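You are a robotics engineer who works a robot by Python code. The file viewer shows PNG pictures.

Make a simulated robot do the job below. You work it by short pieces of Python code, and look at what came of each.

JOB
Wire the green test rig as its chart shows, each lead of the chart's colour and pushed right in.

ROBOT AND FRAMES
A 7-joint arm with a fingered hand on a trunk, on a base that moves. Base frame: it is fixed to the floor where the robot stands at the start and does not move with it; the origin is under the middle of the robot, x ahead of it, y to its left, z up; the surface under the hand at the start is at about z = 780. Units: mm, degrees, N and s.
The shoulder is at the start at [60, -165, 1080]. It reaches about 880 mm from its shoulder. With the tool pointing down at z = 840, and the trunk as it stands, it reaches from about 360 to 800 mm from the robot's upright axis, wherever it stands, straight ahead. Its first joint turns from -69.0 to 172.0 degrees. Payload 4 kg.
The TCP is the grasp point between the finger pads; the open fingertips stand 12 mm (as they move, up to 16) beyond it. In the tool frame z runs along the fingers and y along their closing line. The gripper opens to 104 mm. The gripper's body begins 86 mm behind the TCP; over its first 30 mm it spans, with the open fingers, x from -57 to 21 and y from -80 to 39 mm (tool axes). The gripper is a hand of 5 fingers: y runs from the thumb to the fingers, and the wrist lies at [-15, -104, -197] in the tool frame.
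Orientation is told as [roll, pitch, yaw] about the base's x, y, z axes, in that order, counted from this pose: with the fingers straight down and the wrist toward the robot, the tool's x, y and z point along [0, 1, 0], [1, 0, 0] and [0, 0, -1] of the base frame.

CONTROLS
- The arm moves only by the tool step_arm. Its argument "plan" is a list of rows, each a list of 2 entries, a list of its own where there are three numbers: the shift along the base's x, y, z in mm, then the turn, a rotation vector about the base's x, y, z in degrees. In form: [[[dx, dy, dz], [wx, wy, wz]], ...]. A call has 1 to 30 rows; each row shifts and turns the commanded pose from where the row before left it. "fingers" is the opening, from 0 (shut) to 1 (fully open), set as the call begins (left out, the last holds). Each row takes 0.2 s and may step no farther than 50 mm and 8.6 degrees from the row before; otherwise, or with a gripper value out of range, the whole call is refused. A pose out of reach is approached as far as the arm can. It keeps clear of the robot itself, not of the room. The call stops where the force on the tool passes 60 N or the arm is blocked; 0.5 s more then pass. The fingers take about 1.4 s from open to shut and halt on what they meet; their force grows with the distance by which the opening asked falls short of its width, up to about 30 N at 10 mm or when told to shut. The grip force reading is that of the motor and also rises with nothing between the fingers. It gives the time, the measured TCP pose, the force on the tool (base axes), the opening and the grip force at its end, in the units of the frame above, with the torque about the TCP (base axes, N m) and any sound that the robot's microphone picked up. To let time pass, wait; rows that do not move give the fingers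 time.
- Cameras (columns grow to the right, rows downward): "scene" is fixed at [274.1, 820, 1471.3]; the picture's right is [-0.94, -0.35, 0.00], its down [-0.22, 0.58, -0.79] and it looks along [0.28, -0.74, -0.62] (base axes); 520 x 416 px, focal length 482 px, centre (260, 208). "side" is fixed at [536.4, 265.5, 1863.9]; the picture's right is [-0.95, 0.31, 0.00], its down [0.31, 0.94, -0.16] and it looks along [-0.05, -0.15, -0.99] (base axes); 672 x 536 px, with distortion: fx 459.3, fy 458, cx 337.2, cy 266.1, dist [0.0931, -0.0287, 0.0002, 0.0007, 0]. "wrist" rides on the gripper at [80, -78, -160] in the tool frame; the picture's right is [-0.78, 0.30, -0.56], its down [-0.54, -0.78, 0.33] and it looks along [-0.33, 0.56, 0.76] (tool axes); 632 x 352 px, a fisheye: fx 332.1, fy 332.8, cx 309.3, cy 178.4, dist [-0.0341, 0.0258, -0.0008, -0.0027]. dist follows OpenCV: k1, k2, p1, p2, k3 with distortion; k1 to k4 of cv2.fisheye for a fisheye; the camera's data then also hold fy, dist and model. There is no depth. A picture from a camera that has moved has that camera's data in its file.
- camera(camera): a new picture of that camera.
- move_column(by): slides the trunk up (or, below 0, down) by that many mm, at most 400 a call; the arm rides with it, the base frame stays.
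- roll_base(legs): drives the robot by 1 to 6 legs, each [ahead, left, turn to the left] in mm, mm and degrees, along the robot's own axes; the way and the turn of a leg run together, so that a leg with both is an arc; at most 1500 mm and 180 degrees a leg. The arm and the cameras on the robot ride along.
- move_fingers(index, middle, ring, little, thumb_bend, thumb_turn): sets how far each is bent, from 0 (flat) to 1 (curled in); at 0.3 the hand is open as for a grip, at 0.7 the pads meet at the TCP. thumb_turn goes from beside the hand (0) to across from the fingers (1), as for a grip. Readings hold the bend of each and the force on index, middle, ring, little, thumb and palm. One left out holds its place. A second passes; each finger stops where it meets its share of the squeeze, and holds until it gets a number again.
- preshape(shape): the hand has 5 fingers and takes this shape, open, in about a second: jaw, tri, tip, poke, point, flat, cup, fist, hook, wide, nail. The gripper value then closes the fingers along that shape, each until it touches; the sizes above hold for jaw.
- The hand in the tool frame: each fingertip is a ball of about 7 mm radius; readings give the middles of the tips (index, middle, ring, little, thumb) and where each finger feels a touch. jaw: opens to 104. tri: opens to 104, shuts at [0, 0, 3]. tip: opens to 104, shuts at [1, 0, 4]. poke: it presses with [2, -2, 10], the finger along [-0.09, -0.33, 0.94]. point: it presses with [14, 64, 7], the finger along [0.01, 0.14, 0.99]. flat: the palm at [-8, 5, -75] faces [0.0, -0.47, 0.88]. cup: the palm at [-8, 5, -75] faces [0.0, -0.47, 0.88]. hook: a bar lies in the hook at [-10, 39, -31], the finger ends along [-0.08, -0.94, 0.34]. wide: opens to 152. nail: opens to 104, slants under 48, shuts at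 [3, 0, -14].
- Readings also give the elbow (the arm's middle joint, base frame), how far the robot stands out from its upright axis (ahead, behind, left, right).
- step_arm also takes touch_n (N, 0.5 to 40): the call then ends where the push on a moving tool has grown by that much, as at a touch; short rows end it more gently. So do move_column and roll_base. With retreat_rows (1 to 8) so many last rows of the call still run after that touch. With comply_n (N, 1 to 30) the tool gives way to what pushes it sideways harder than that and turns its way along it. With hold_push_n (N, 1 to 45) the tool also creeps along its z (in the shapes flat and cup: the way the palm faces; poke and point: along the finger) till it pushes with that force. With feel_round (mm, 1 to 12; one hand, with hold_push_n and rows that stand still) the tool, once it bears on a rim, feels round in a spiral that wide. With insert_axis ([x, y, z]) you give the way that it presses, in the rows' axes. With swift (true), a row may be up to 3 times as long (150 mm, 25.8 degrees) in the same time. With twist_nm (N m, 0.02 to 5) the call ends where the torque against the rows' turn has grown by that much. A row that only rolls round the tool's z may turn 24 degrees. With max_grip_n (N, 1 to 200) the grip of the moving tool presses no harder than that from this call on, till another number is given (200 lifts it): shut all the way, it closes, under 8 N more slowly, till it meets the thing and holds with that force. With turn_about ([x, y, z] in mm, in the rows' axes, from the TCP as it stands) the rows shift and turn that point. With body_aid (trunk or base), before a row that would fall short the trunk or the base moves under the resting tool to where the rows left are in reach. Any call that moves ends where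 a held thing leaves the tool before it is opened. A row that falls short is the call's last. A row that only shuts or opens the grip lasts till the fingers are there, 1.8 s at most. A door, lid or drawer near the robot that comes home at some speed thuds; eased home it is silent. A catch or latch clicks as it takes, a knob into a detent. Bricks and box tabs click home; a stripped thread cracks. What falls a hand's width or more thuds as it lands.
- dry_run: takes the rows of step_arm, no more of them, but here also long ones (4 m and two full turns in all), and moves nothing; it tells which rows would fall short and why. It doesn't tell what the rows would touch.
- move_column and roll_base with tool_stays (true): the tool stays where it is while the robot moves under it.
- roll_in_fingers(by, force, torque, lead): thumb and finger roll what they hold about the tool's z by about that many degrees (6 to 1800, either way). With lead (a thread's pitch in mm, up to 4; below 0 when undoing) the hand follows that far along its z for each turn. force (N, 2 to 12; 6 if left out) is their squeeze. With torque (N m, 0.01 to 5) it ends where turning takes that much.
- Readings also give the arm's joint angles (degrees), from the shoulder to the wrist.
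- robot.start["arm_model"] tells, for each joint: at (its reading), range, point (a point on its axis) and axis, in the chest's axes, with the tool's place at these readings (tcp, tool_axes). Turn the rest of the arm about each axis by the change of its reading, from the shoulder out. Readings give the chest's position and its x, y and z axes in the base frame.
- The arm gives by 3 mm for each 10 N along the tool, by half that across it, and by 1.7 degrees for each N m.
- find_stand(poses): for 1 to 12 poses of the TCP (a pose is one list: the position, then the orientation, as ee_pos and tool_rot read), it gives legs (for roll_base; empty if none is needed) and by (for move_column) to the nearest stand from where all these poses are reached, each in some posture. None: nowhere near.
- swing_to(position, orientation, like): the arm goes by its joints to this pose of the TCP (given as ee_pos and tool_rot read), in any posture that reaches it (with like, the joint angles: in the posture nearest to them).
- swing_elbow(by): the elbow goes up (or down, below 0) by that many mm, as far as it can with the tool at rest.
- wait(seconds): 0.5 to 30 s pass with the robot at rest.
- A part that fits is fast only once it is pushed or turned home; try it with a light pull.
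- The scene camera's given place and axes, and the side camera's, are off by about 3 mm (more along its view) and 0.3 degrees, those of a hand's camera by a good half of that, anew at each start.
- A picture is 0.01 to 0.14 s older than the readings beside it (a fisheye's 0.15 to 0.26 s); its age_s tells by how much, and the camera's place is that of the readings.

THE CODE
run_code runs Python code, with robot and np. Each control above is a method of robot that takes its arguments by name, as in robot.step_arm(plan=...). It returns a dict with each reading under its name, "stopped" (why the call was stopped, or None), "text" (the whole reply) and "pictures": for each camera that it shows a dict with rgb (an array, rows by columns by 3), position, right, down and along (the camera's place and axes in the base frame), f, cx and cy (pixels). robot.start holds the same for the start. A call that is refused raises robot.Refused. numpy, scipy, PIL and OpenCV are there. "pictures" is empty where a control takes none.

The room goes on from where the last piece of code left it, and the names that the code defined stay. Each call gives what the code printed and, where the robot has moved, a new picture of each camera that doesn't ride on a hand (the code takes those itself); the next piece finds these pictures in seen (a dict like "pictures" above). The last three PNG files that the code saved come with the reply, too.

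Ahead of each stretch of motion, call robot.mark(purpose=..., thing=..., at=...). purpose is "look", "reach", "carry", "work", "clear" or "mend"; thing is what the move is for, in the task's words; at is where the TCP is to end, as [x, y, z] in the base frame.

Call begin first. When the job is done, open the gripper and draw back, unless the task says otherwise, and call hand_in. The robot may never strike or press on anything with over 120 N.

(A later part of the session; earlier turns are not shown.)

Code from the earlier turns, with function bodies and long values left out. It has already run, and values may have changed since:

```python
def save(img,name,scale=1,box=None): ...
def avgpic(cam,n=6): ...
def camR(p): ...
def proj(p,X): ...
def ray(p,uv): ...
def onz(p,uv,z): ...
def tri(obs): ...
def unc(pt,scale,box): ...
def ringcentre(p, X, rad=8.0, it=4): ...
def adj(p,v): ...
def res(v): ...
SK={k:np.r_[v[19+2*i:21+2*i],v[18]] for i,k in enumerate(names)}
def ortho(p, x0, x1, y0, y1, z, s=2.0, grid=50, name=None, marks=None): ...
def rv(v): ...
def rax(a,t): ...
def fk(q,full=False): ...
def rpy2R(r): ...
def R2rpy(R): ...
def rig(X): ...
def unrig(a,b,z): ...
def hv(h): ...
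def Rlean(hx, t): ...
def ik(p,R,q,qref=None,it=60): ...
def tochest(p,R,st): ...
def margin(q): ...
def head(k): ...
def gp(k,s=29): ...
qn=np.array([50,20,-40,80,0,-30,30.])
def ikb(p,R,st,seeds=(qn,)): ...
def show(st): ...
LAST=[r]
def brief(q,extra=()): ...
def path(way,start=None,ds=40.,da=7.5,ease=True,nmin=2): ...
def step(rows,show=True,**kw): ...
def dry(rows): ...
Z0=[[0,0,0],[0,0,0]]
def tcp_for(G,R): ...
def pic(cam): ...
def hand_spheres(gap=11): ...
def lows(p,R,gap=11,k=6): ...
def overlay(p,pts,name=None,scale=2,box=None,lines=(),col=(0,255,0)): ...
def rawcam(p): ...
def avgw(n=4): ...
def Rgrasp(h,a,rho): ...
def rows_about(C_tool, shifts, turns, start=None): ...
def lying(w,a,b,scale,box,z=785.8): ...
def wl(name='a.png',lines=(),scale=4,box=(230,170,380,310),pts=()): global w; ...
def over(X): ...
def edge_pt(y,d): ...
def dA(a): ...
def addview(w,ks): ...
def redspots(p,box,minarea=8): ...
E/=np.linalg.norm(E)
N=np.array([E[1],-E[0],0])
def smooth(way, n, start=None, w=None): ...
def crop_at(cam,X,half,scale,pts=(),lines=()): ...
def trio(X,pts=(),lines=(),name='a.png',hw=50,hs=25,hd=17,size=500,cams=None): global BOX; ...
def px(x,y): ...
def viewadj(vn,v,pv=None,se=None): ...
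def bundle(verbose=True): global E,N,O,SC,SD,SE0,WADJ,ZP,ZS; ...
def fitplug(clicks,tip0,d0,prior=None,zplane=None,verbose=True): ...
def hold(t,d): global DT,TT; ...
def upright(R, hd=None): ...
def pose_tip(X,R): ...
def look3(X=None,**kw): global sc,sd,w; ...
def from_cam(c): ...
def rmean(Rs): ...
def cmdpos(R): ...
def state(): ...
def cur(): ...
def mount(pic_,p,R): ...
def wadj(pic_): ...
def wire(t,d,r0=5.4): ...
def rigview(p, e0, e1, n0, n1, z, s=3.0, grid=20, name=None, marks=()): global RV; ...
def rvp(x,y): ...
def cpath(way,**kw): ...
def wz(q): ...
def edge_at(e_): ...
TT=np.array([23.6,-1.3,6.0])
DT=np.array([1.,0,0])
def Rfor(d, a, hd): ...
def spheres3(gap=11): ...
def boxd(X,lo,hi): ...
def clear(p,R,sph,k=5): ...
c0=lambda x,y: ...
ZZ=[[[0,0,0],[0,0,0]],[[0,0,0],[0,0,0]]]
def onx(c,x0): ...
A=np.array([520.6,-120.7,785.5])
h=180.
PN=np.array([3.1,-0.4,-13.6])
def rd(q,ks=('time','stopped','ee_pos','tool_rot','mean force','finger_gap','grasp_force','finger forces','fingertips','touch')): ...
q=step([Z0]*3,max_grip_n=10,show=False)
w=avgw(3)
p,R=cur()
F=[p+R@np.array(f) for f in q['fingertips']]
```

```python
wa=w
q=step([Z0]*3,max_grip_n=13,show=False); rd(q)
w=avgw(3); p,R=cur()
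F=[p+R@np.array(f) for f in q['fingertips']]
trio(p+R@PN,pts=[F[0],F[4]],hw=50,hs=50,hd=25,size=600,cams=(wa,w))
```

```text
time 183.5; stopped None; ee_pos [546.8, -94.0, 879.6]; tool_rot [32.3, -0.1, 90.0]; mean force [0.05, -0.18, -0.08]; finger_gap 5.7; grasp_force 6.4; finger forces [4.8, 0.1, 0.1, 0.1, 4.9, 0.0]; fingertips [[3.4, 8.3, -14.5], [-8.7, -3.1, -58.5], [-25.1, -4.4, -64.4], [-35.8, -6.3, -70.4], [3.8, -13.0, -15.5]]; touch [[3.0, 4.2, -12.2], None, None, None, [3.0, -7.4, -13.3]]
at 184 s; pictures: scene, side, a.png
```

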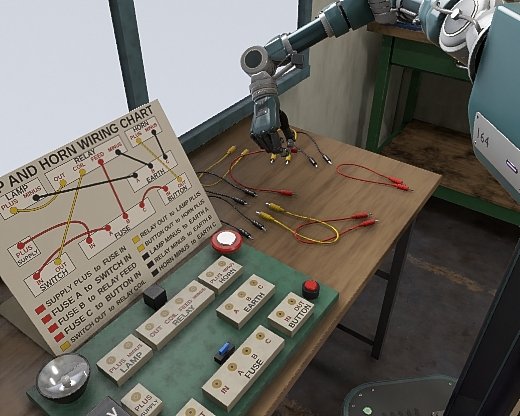

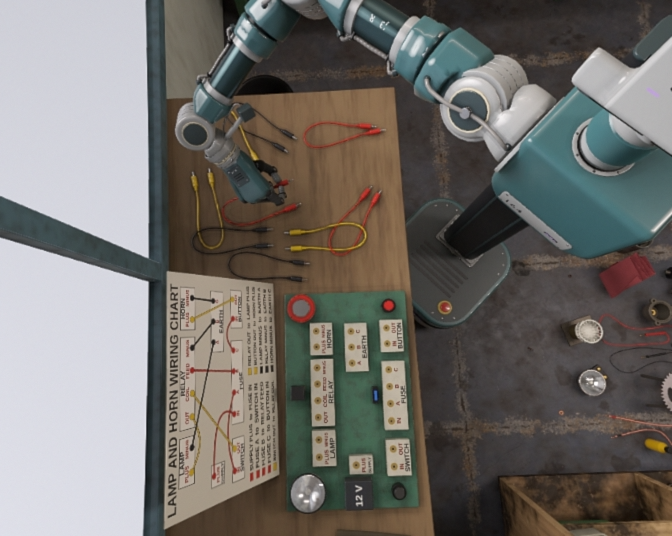

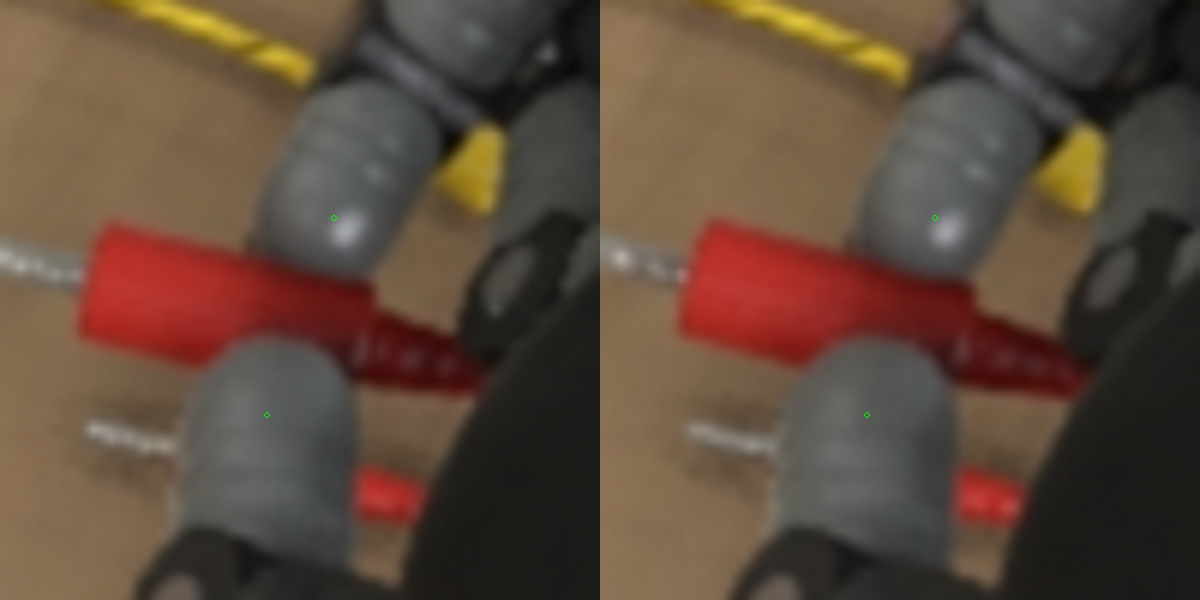

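```python
w=avgw(5); sc=pic('scene'); sd=pic('side'); p,R=cur()
def avg(cam,n=4):
    ps=[pic(cam) for i in range(n)]; P=dict(ps[-1]); P['rgb']=np.mean([x['rgb'].astype(float) for x in ps],0).round().astype(np.uint8); return P
sc=avg('scene'); sd=avg('side')
trio(p+R@(PN+12*dA(32)),hw=50,hs=20,hd=17,size=650)
```

```text
at 184 s; pictures: a.png
```

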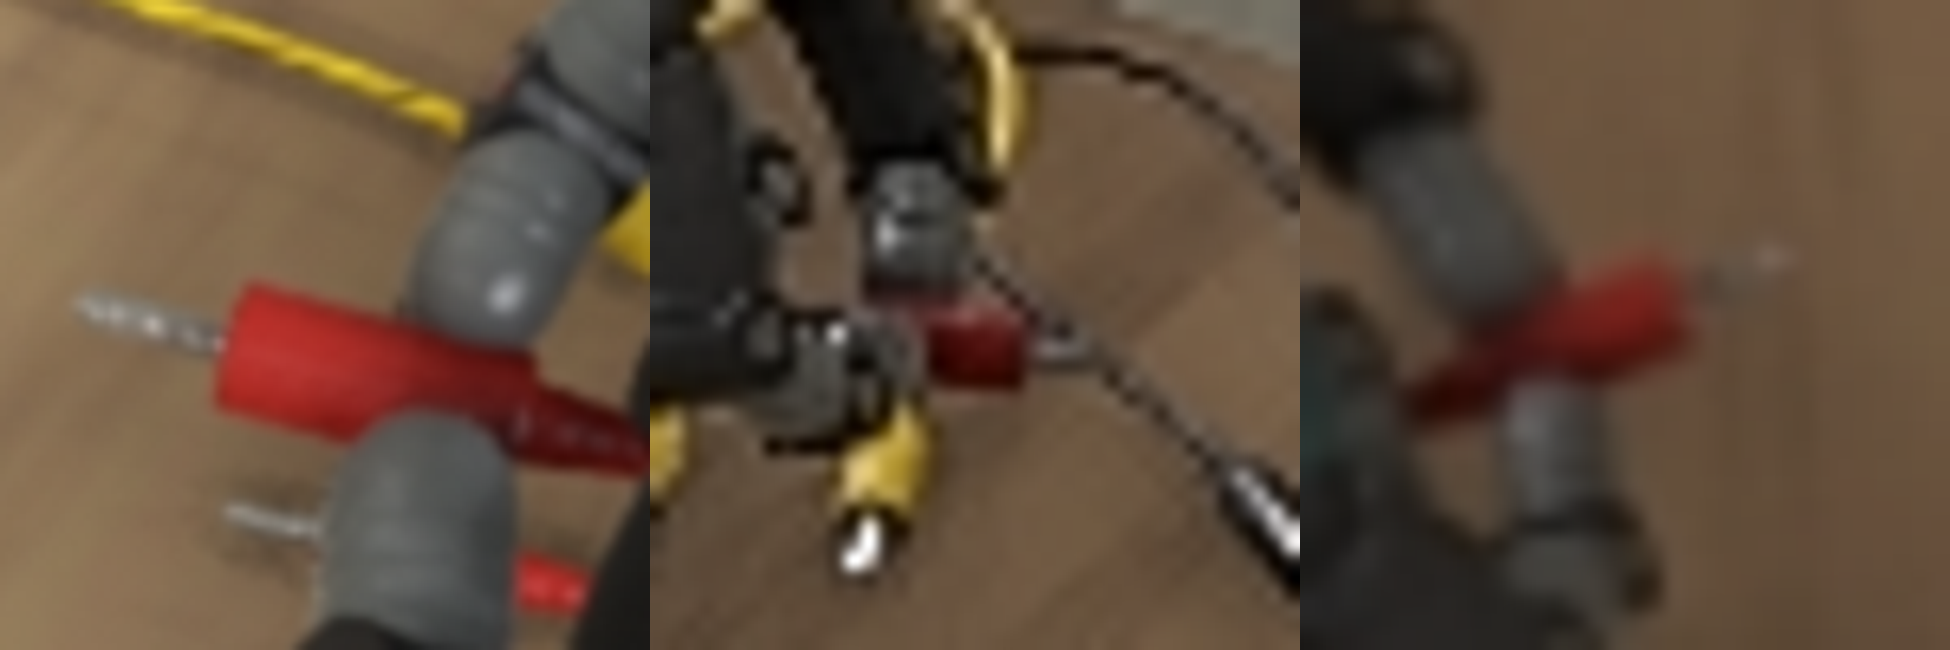

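```python
PC=np.array([3.5,-2.2,-14.6])
CL=[('tip',px(72,303)),('front',px(233,343.5)),('rear',px(520,417)),('axis',px(640,447)),('front',px(1026,348)),('tip',px(1108,360)),('front',px(1688,300)),('tip',px(1795,258)),('axis',px(1410,410))]
u=np.array([-np.sin(np.radians(32)),0,np.cos(np.radians(32))])
t,d=fitplug(CL,p+R@(PC+33*dA(32)),R@dA(32))
t,d=fitplug(CL[:4],p+R@(PC+33*dA(32)),R@dA(32),prior=(p+R@(PC+2.7*u),0.7))
t,d=fitplug(CL,p+R@(PC+33*dA(32)),R@dA(32),prior=(p+R@(PC+2.7*u),0.7))
hold(t,d); trio(p+R@(PN+12*dA(32)),lines=wire(t,d),hw=50,hs=20,hd=17,size=650)
S=SK['SUPPLY_PLUS']; print(S)
st=(87.4,117.6,28.2,1221)
for hd in (195,210,225,240):
    Ri=upright(Rlean(hd,-58),hd); pi=pose_tip(S+[0,0,-13],Ri)[0]
    print(hd,'margin %.0f'%ikb(pi,Ri,st,seeds=(qn,np.array([44.9,-4.5,-113.9,89.2,-12.2,-97.4,48.4])))[1],'cam',rig(pi+Ri@[80,-78,-160]).round(),'wrist',rig(pi+Ri@[-15,-104,-197]).round())
```

```text
tip [518.75 -98.59 891.98] dir [-0.99 -0.09  0.07] | tool: tip [30.67 -4.54  5.02] a 28.2 b -5.1 grip from tip 33.3 axis off pinch [-2.05  0.59  3.92] | sd [0.19 0.34 0.67 1.72 1.22] rms 1.09
tip [ 521.9  -103.92  903.67] dir [-0.9  -0.22  0.37] | tool: tip [34.24 -9.86 -6.56] a 10.2 b -12.9 grip from tip 32.6 axis off pinch [-0.53 -0.39  2.42] | sd [0.59 0.77 1.67 2.65 1.77] rms 0.42
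tip [518.74 -98.54 891.88] dir [-1.   -0.07  0.03] | tool: tip [30.63 -4.49  5.11] a 30.4 b -4.1 grip from tip 33.5 axis off pinch [-1.66  0.12  2.85] | sd [0.18 0.33 0.66 1.29 0.94] rms 1.07
[581.52 525.09 819.55]
195 margin 36 cam [ 135. -188.  842.] wrist [ 114. -158.  941.]
210 margin 41 cam [ 112. -146.  842.] wrist [  99. -111.  941.]
225 margin 43 cam [100. -99. 842.] wrist [ 97. -63. 941.]
240 margin 42 cam [101. -51. 842.] wrist [107. -15. 941.]
at 184 s; pictures: a.png
```

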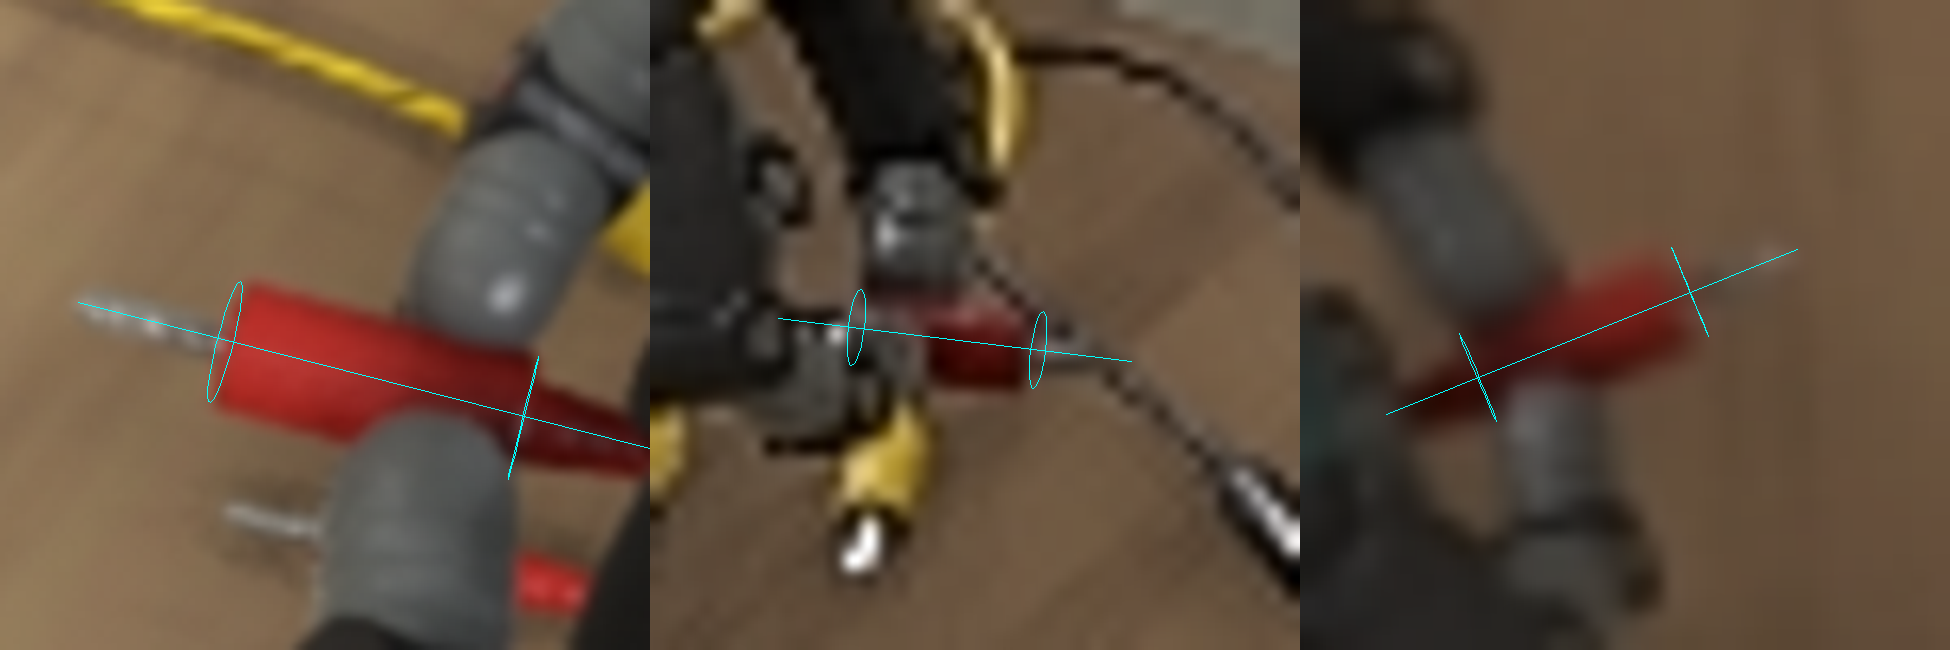

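```python
Rc=Rlean(175,0); pc=unrig(182,-235,1172)
way=[(np.array([540,-60,1040.]),Rlean(180,22)),(np.array([528,-20,1150.]),Rlean(180,12)),(np.array([490,200,1185.]),Rlean(178,4)),(pc,Rc)]
rows=smooth(way,28); print(len(rows),pc)
d=dry(rows)
if 'every row' in d['text']:
    robot.mark(purpose='carry',thing='red lead',at=pc.tolist())
    q=step(rows+ZZ,max_grip_n=19,show=False); rd(q)
    w=avgw(3); p,R=cur(); overlay(w,[],'a.png',4,(200,120,400,300),lines=wire(p+R@TT,R@DT))
```

```text
37 [ 402.56  472.31 1172.  ]
DRY: every row is in reach
fingertips at the last pose, as now bent (base frame): [[411.0, 450.0, 1191.0], [424.0, 437.0, 1235.0], [440.0, 433.0, 1241.0], [450.0, 431.0, 1247.0], [411.0, 428.0, 1192.0]]
time 192.8; stopped None; ee_pos [402.1, 471.6, 1173.2]; tool_rot [0.2, 0.2, 85.2]; mean force [0.03, -0.14, -0.44]; finger_gap 4.5; grasp_force 8.2; finger forces [7.7, 0.1, 0.1, 0.0, 7.3, 0.0]; fingertips [[3.8, 8.1, -12.8], [-9.2, -1.9, -58.6], [-25.1, -3.9, -64.4], [-36.6, -5.4, -71.1], [2.4, -12.3, -15.8]]; touch [[4.2, 4.5, -11.2], None, None, None, [4.9, -6.5, -11.1]]
at 194 s; pictures: scene, side, a.png
```

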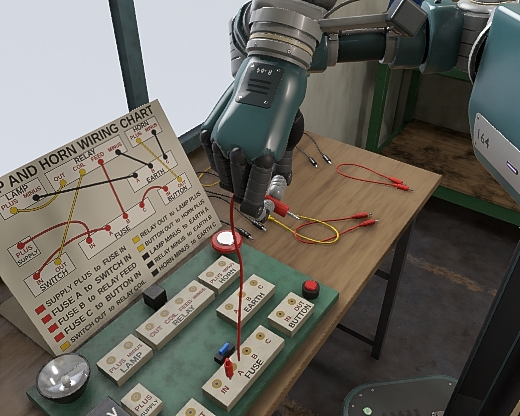

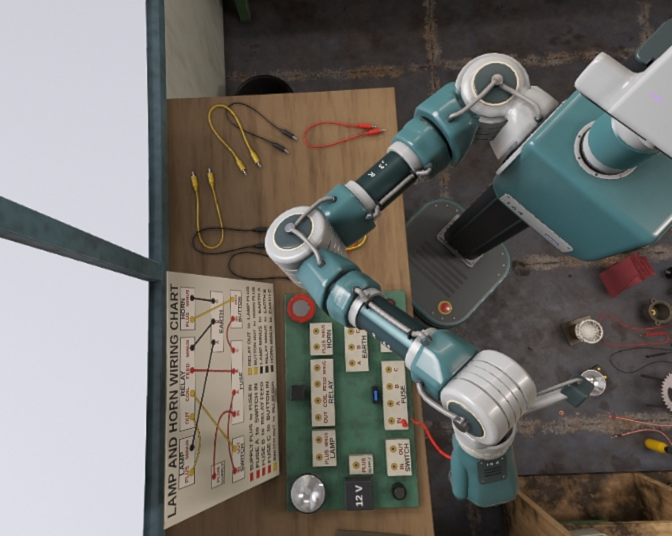

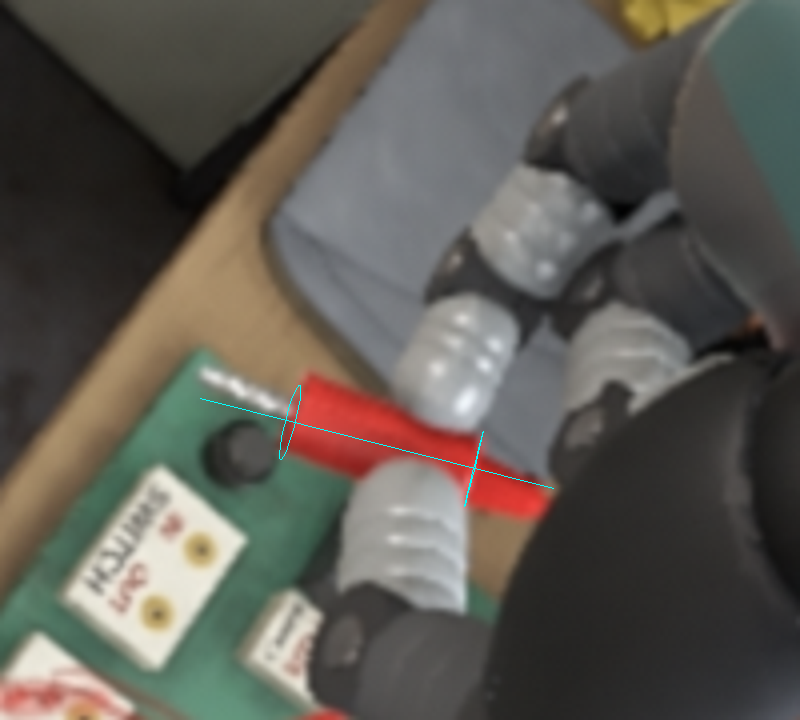

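```python
sc=avg('scene',3); sd=avg('side',3)
trio(p+R@(PN+8*dA(32)),lines=wire(p+R@TT,R@DT),pts=[p+R@np.array(q['fingertips'][i]) for i in (0,4)],hw=50,hs=40,hd=17,size=650,cams=(w,sc)); B1=list(BOX)
trio(unrig(182,-180,865),name='b.png',hw=25,hs=25,size=500,cams=(sc,sd)); B2=list(BOX)
```

```text
at 197 s; pictures: a.png, b.png
```

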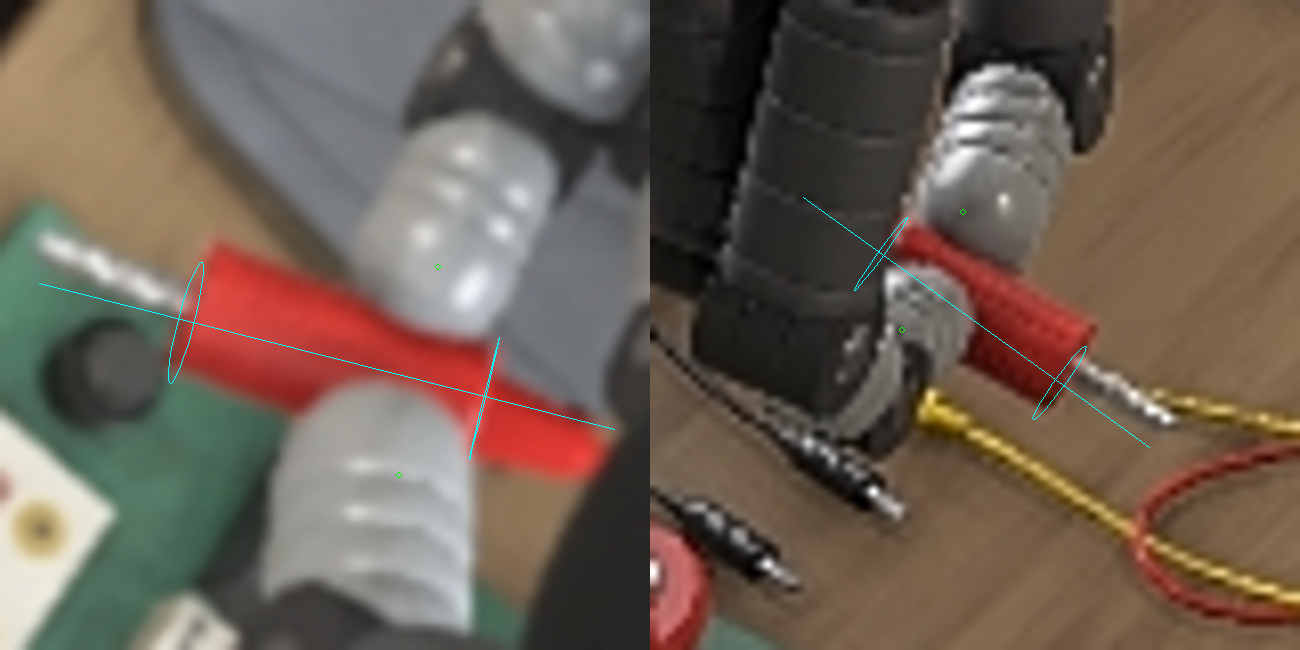

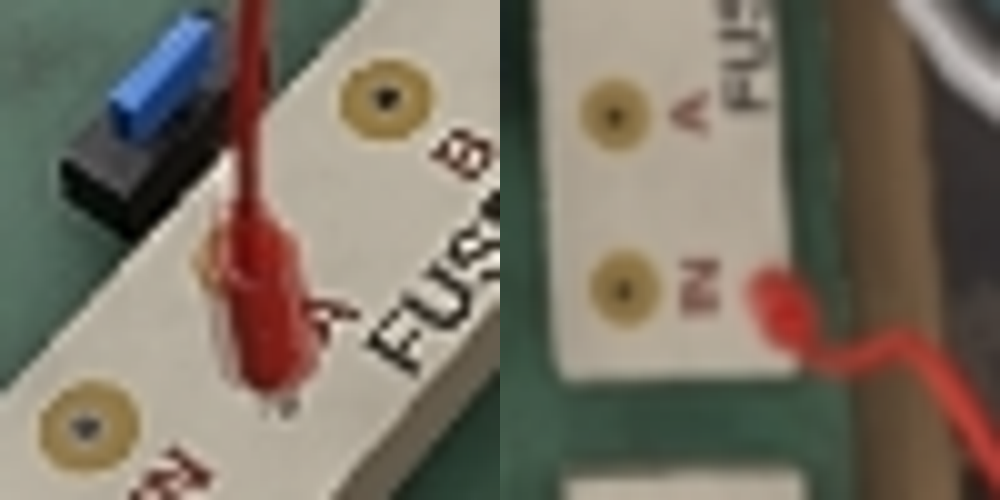

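```python
BOX=B1
CL=[('tip',px(40,237)),('front',px(195,299)),('rear',px(475,405)),('axis',px(590,456)),('front',px(1072,365)),('tip',px(1172,422))]
t,d=fitplug(CL,p+R@TT,R@DT); t,d=fitplug(CL,p+R@TT,R@DT,prior=(p+R@(PC+2.7*u),1.0))
hold(t,d)
BOX=B2
X,res=tri([px(262,300),px(782,308)]); print('hanging body mid',rig(X),res)
```

```text
tip [ 368.27  470.83 1174.63] dir [-0.96  0.03 -0.26] | tool: tip [33.74 -3.53 -1.3 ] a 15.4 b -3.0 grip from tip 32.7 axis off pinch [-1.25  0.41  4.62] | sd [0.25 0.33 0.65 2.17 1.12] rms 0.71
tip [ 368.2   470.89 1174.48] dir [-0.95  0.04 -0.3 ] | tool: tip [33.82 -3.47 -1.15] a 17.6 b -2.1 grip from tip 33.0 axis off pinch [-1.11 -0.08  3.5 ] | sd [0.25 0.33 0.65 1.79 0.95] rms 0.74
hanging body mid [ 190.89 -186.09  871.14] [2.368140000380777, 2.3681400003808375]
at 197 s; pictures: none, as the robot has not moved
```

```python
S=SK['FUSE_IN']
dlt=unrig(107,-186,0)-unrig(191,-187,0)
p1=p+dlt+[0,0,-24]
r1=smooth([(p+dlt*0.8+[0,0,-4],R),(p1,R)],11,start=(p,R))
Ri=upright(Rlean(178,-72),178); ph=pose_tip(S+[0,0,60],Ri)[0]
p2=p1+20*N+[0,0,-14]; p3=p1+60*N+[0,0,-52]
p4=p1+150*N+20*E+[0,0,-140]
way=[(p2,R),(p3,Rlean(176,-8)),(p4,Rlean(177,-35)),((p4+ph)/2+15*E+20*N,Rlean(178,-58)),(ph,Ri)]
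r2,poses=path(way,start=(p1,R),ds=24,da=6)
print(len(r1),len(r2),rig(ph))
d_=dry([[(p1-p).tolist(),[0,0,0]]]+r2)
if 'every row' in d_['text']:
    robot.mark(purpose='carry',thing='red lead',at=ph.tolist())
    q=step(r1,show=False); q=step(r2+ZZ,show=False); rd(q)
    w=avgw(2); sc=pic('scene'); sd=pic('side'); p,R=cur()
    trio(p+R@(PN+8*dA(32)),lines=wire(p+R@TT,R@DT),hw=50,hs=40,hd=30,size=600)
```

```text
11 17 [ 201.23 -147.66  911.55]
DRY: every row is in reach
fingertips at the last pose, as now bent (base frame): [[479.0, 475.0, 911.0], [438.0, 466.0, 937.0], [437.0, 463.0, 954.0], [435.0, 461.0, 967.0], [476.0, 455.0, 912.0]]
time 204.0; stopped None; ee_pos [492.1, 467.5, 911.2]; tool_rot [-72.4, -2.4, 87.6]; mean force [0.1, 0.0, 0.07]; finger_gap 4.7; grasp_force 8.8; finger forces [7.6, 0.0, 0.1, 0.0, 7.6, 0.0]; fingertips [[3.8, 8.1, -12.8], [-9.2, -1.9, -58.6], [-25.1, -3.9, -64.4], [-36.6, -5.4, -71.1], [3.1, -12.0, -14.9]]; touch [[2.6, 4.0, -12.2], None, None, None, [3.2, -6.9, -11.5]]
at 205 s; pictures: scene, side, a.png
```

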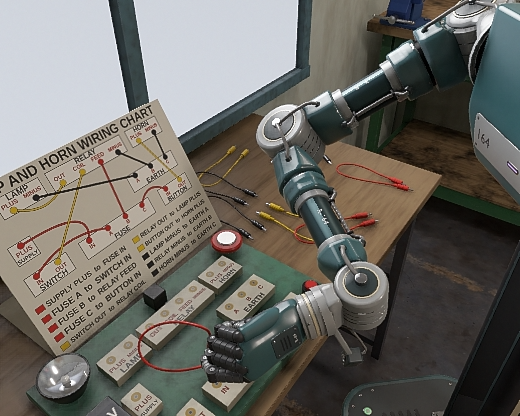

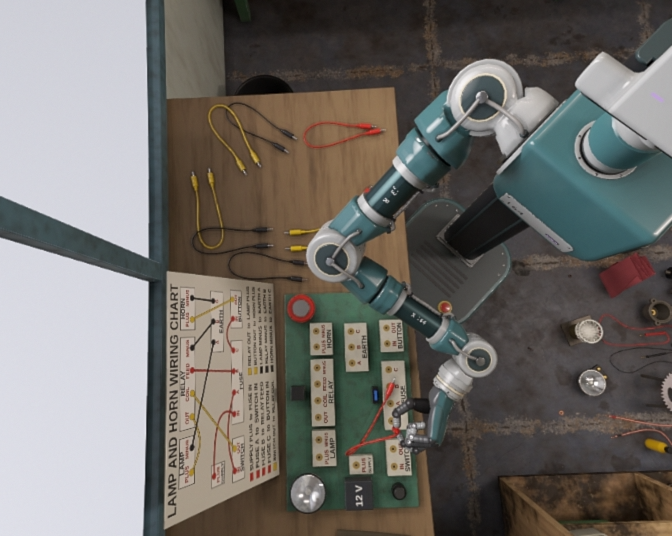

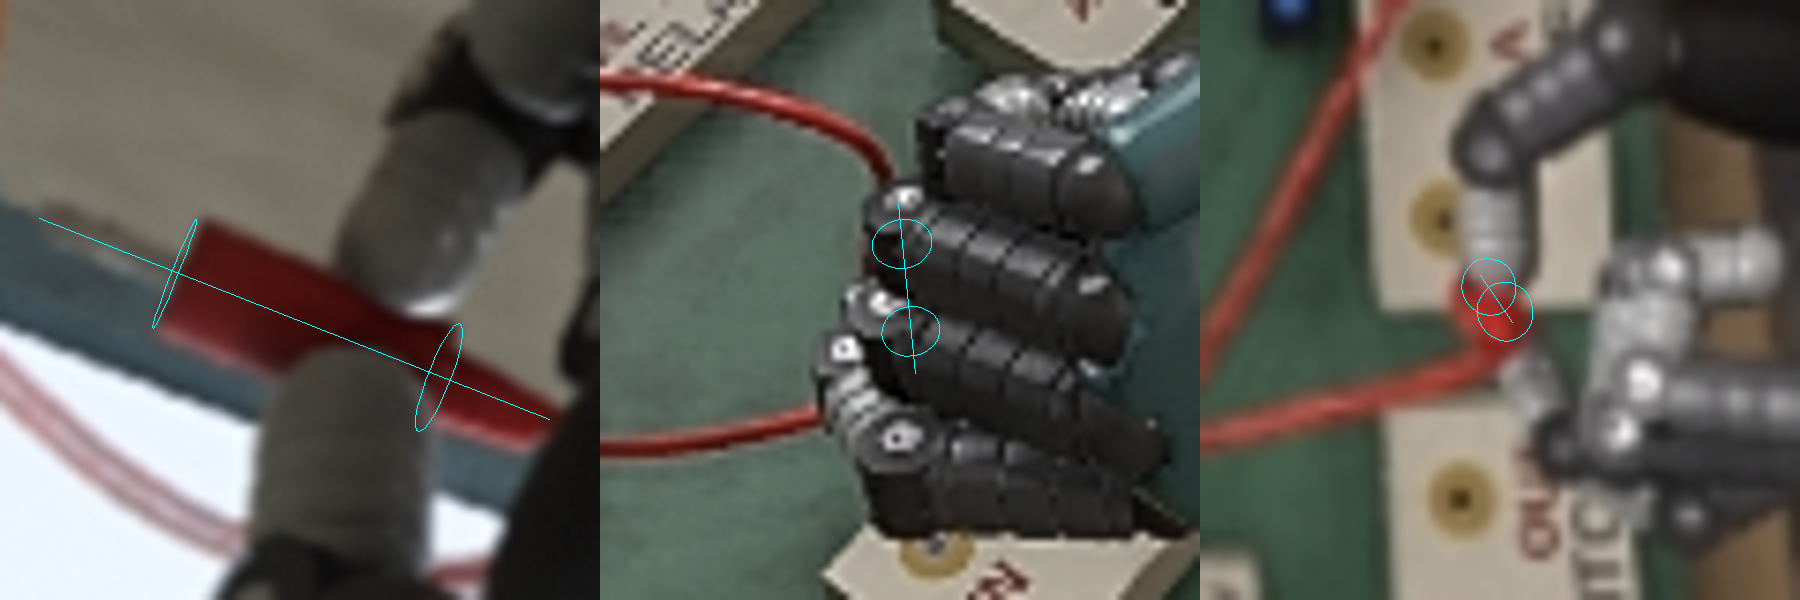

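```python
w=avgw(4); sc=avg('scene',3); sd=avg('side',4); p,R=cur()
def gam(P,g=0.7):
    P=dict(P); P['rgb']=(255*(P['rgb']/255.)**g).astype(np.uint8); return P
trio(p+R@(PN+8*dA(20)),hw=45,hs=14,size=800,cams=(gam(w),sd),pts=[p+R@TT,p+R@(TT-51*DT)])
overlay(w,[S,SK['FUSE_A'],SK['SWITCH_OUT']],'b.png',2)
rigview(sd,40,320,-230,40,822,s=3.5,name='c.png')
```

```text
at 205 s; pictures: a.png, b.png, c.png
```

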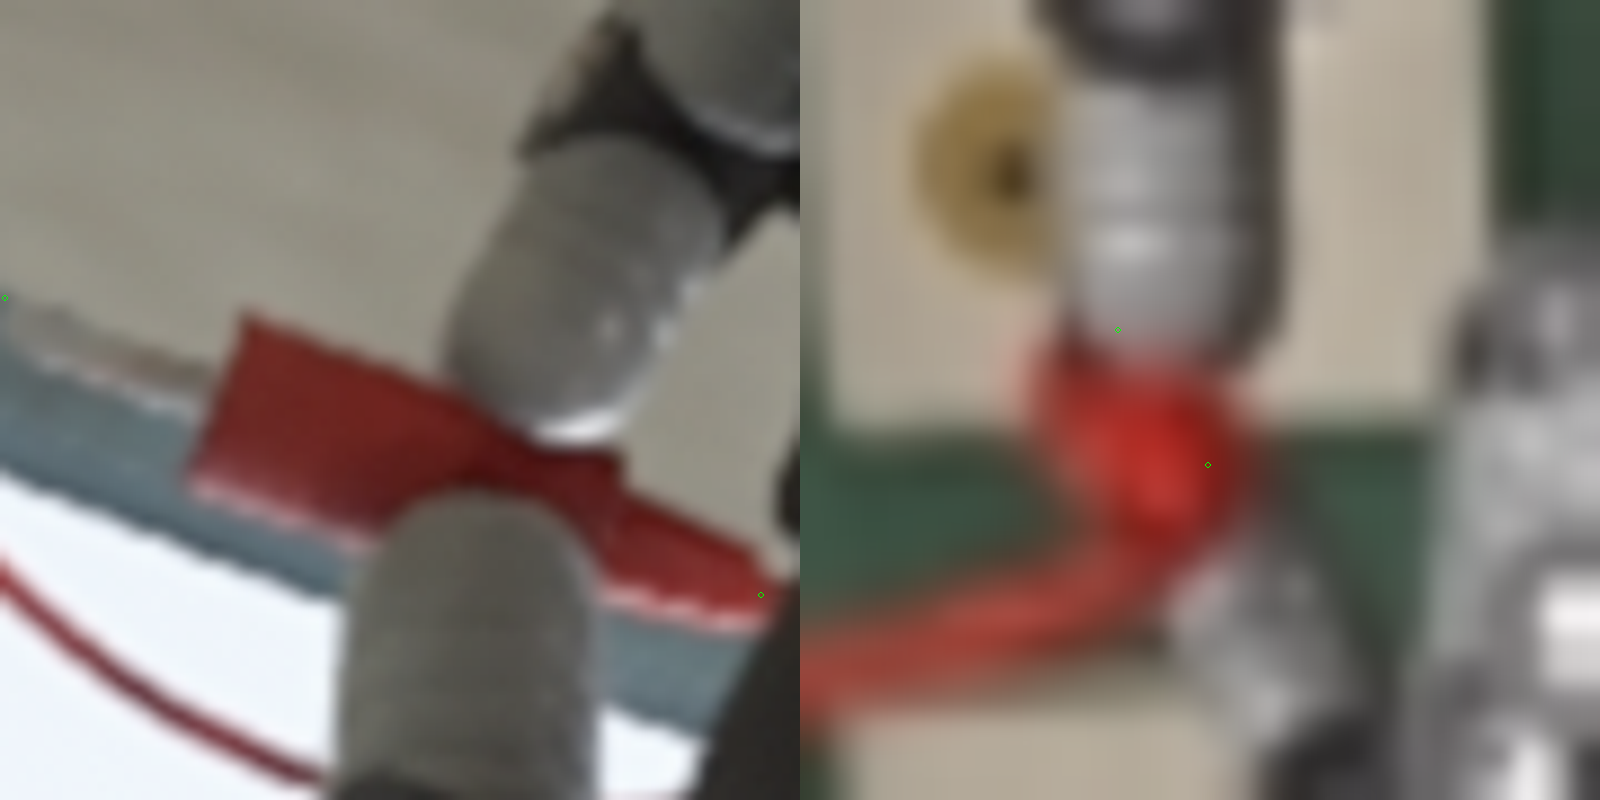

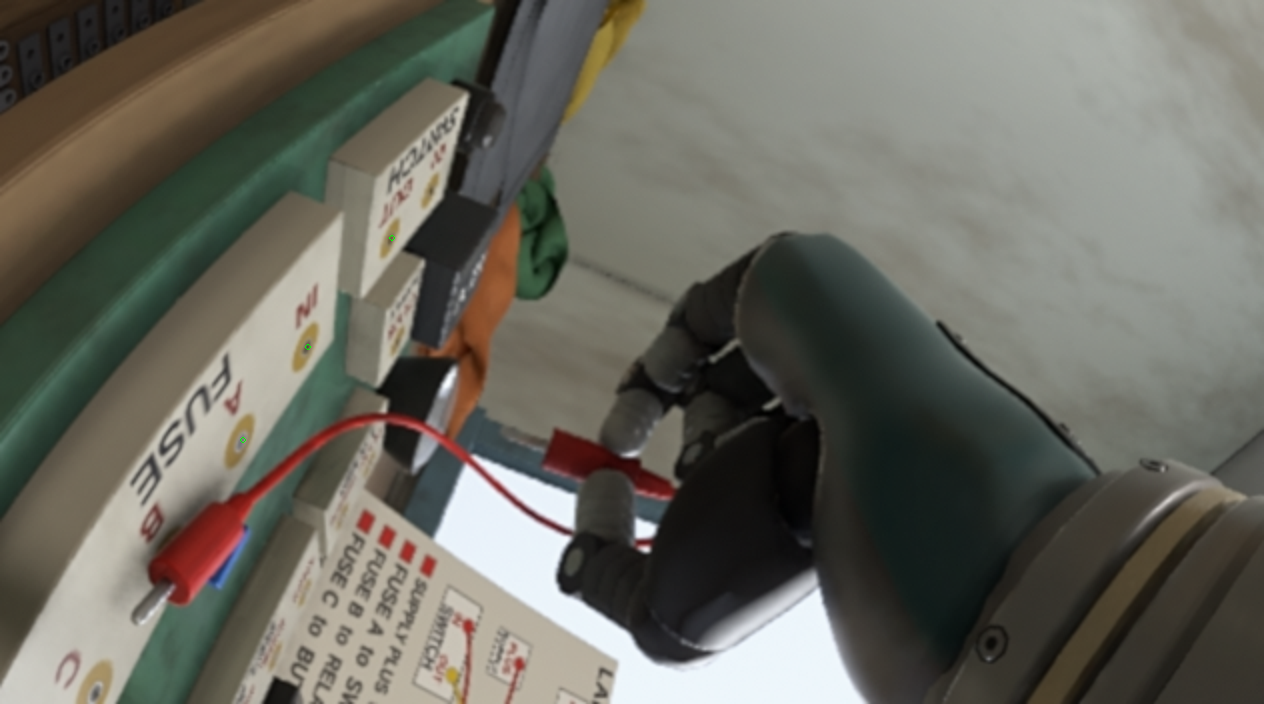

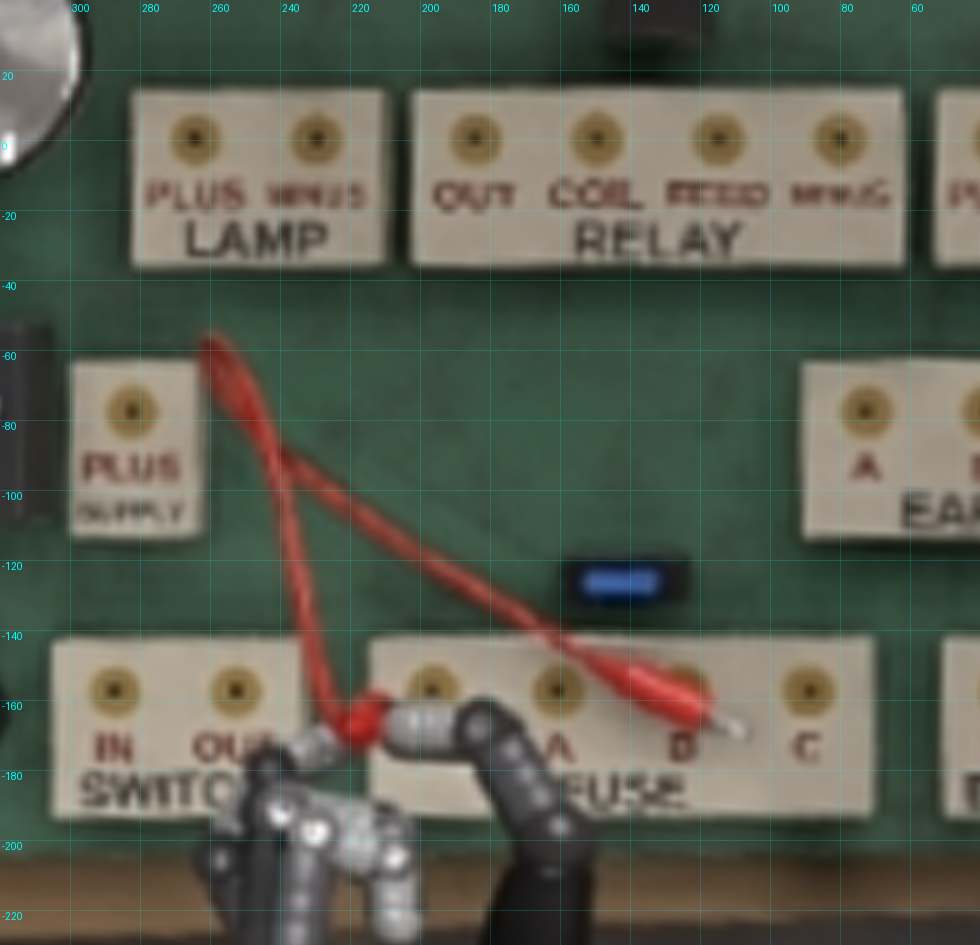

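```python
CL=[('tip',px(5,322)),('front',px(216,400)),('rear',px(590,540)),('axis',px(760,592)),('tail',px(1162,495)),('front',px(1112,385))]
t,d=fitplug(CL[:4],p+R@TT,R@DT,prior=(p+R@(PC+3.3*u),0.7))
t,d=fitplug(CL,p+R@TT,R@DT,prior=(p+R@(PC+3.3*u),1.0))
F=[p+R@np.array(f) for f in q['fingertips']]
trio(p+R@(PN+14*dA(20)),hw=50,hs=14,size=800,cams=(gam(w),sd),pts=[F[0],F[4],S],lines=wire(t,d)+wire(p+R@TT,R@DT)[:1])
```

```text
tip [473.38 461.41 879.63] dir [-0.2  -0.1  -0.97] | tool: tip [34.97 -8.09 -8.16] a 5.9 b -8.9 grip from tip 32.5 axis off pinch [-0.46 -0.87  3.13] | sd [1.63 0.67 0.21 1.48 1.9 ] rms 0.52
tip [481.06 464.49 879.43] dir [-0.05 -0.04 -1.  ] | tool: tip [33.01 -4.7  -0.86] a 14.7 b -5.0 grip from tip 32.1 axis off pinch [-1.45  0.31  5.62] | sd [1.22 0.52 0.17 1.23 1.57] rms 1.00
at 205 s; pictures: a.png
```

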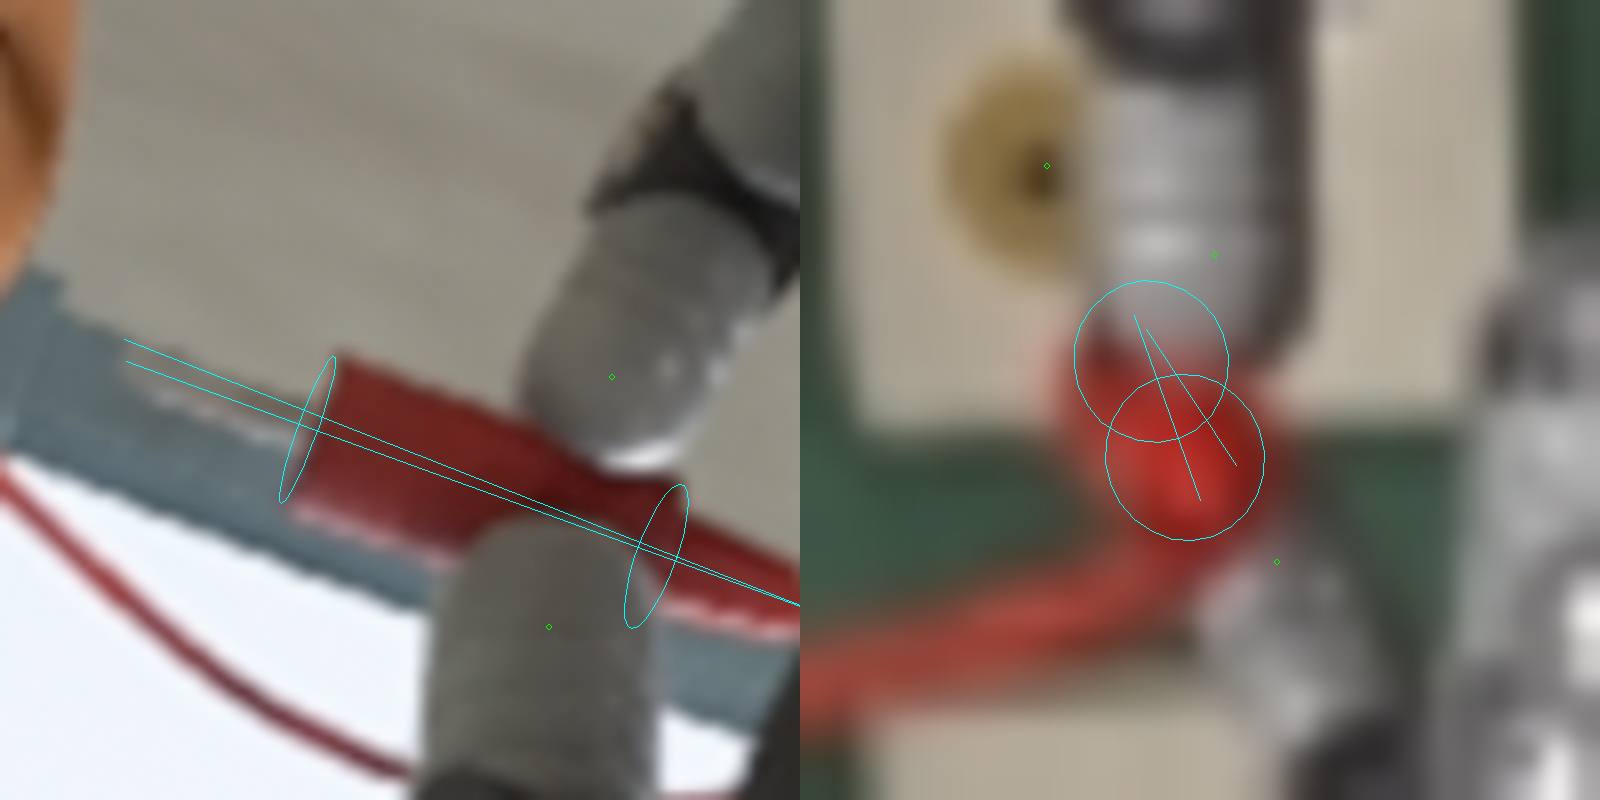

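```python
TT=np.array([33.2,-5.0,-1.2]); DT=np.array([np.cos(np.radians(16)),-np.tan(np.radians(5)),np.sin(np.radians(16))]); DT/=np.linalg.norm(DT)
Ri=upright(R,178); pi=pose_tip(S+[0,0,5],Ri)[0]
print(clear(pose_tip(S+[0,0,-13],Ri)[0],Ri,{'cam':([85,-87,-170],26),'iMCP':([9,29,-85],13),'palm':([5,-10,-110],20)},3))
robot.mark(purpose='carry',thing='red lead plug to FUSE IN',at=pose_tip(S+[0,0,-13],Ri)[0].tolist())
q=step(cpath([(pi,Ri)],ds=14)+ZZ+[Z0],show=False); rd(q)
w=avgw(4); sc=avg('scene',2); sd=avg('side',3); p,R=cur(); t=p+R@TT; d=R@DT; print(t-S,d)
ringl=lambda S,r=7.25:[S+r*hv(a) for a in range(0,361,15)]
trio(t-12*d,hw=42,hs=14,size=800,cams=(gam(w),sd),pts=[t,S],lines=[ringl(S)])
```

```text
[(43.2, 'iMCP', 'FUSE'), (48.2, 'iMCP', 'board'), (49.0, 'iMCP', 'SWITCH')]
time 206.2; stopped None; ee_pos [490.4, 466.2, 857.3]; tool_rot [-74.1, -4.8, 86.6]; mean force [-0.05, 0.49, 0.1]; finger_gap 4.4; grasp_force 8.5; finger forces [7.6, 0.0, 0.1, 0.1, 7.3, 0.0]; fingertips [[3.8, 8.1, -12.8], [-9.2, -1.9, -58.6], [-25.1, -3.9, -64.4], [-36.6, -5.4, -71.1], [3.1, -12.1, -15.3]]; touch [[2.3, 4.0, -11.6], None, None, None, [2.4, -6.8, -12.5]]
[-0.8   0.4   4.57] [ 0. -0. -1.]
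at 206 s; pictures: scene, side, a.png
```

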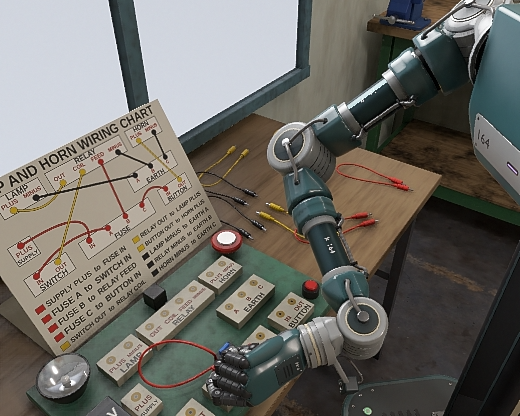

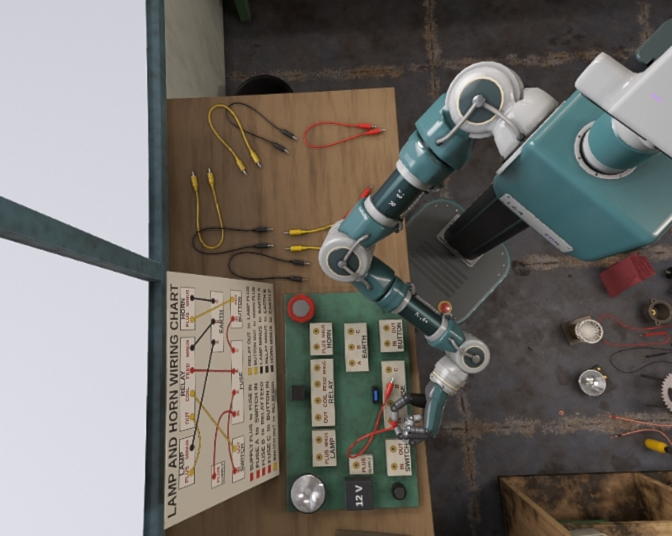

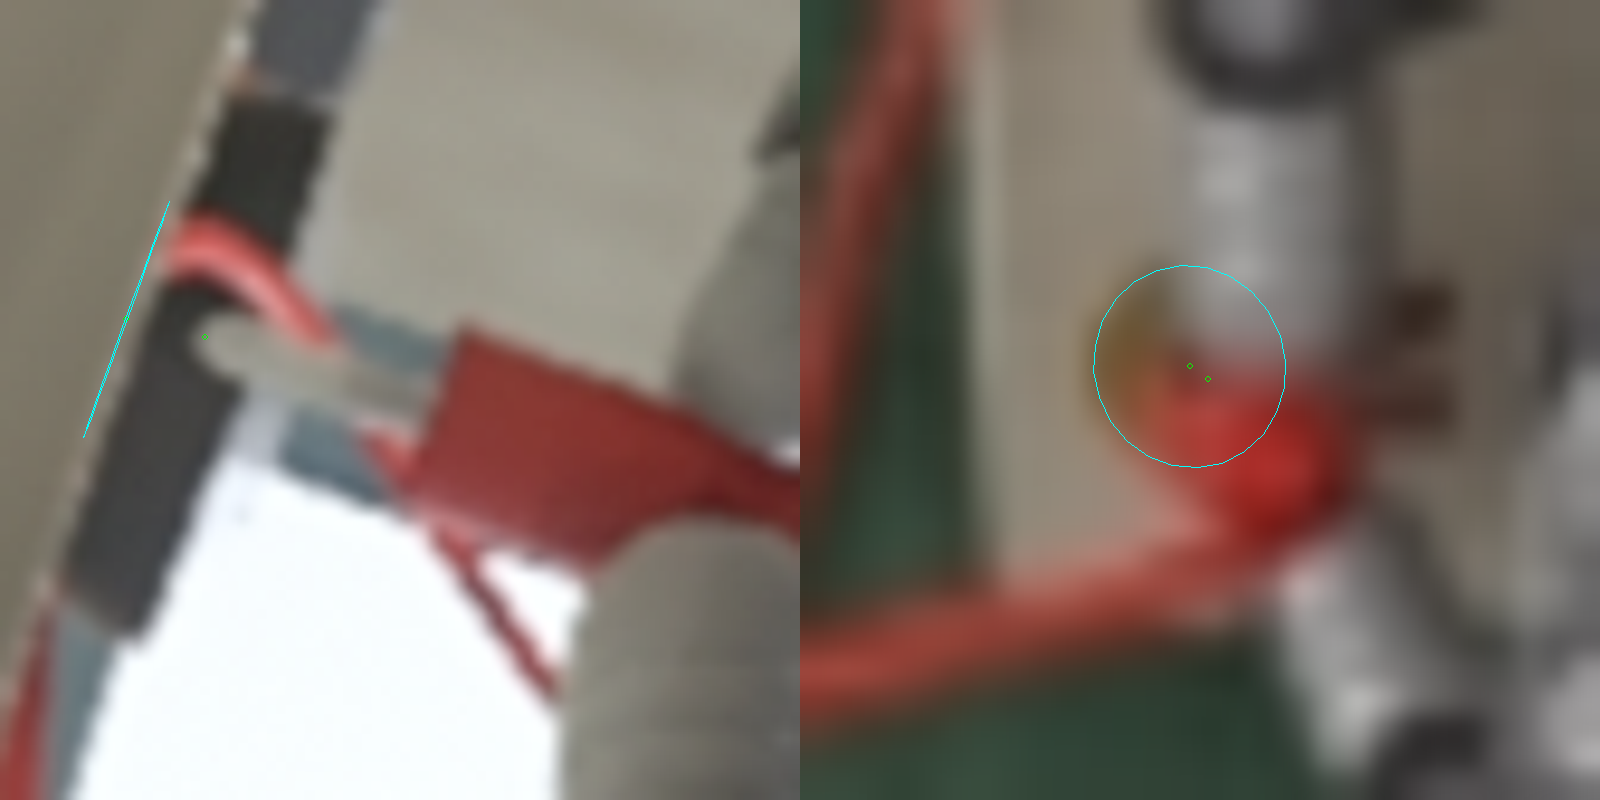

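```python
robot.mark(purpose='work',thing='red lead plug into FUSE IN',at=pose_tip(S+[0,0,-13],Ri)[0].tolist())
q=step([[[0.5,-0.4,-2.5],[0,0,0]]]+[[[0,0,-0.8],[0,0,0]]]*9,touch_n=1.5,show=False); rd(q)
q=robot.wait(seconds=0.5); LAST[0]=q; rd(q)
w=avgw(3); sd=avg('side',3); p,R=cur(); t=p+R@TT; d=R@DT; print(t-S)
trio(t-16*d,hw=42,hs=14,size=800,cams=(gam(w),sd),pts=[t,S],lines=[ringl(S)]+wire(t,d))
```

```text
time 207.8; stopped stopped in row 6: the force on the tool changed by as much as was asked; the commanded pose now lies on the row's line, as far along as the tool got; ee_pos [491.2, 466.1, 851.7]; tool_rot [-74.0, -4.8, 86.6]; mean force None; finger_gap 4.4; grasp_force 9.0; finger forces [7.7, 0.1, 0.0, 0.0, 7.5, 0.0]; fingertips [[3.8, 8.1, -12.8], [-9.2, -1.9, -58.6], [-25.1, -3.9, -64.4], [-36.6, -5.4, -71.1], [2.0, -11.9, -15.6]]; touch [[2.1, 5.0, -10.5], None, None, None, [2.3, -7.0, -11.9]]
time 208.3; stopped None; ee_pos [491.2, 466.1, 851.7]; tool_rot [-74.1, -4.8, 86.6]; mean force [-0.23, -0.05, 1.05]; finger_gap 4.4; grasp_force 8.7; finger forces [7.7, 0.0, 0.0, 0.0, 7.4, 0.1]; fingertips [[3.8, 8.1, -12.8], [-9.2, -1.9, -58.6], [-25.1, -3.9, -64.4], [-36.6, -5.4, -71.1], [2.0, -11.9, -15.6]]; touch [[2.3, 4.0, -11.0], None, None, None, [3.5, -6.6, -12.5]]
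[-0.04  0.06  0.18]
at 208 s; pictures: scene, side, a.png
```

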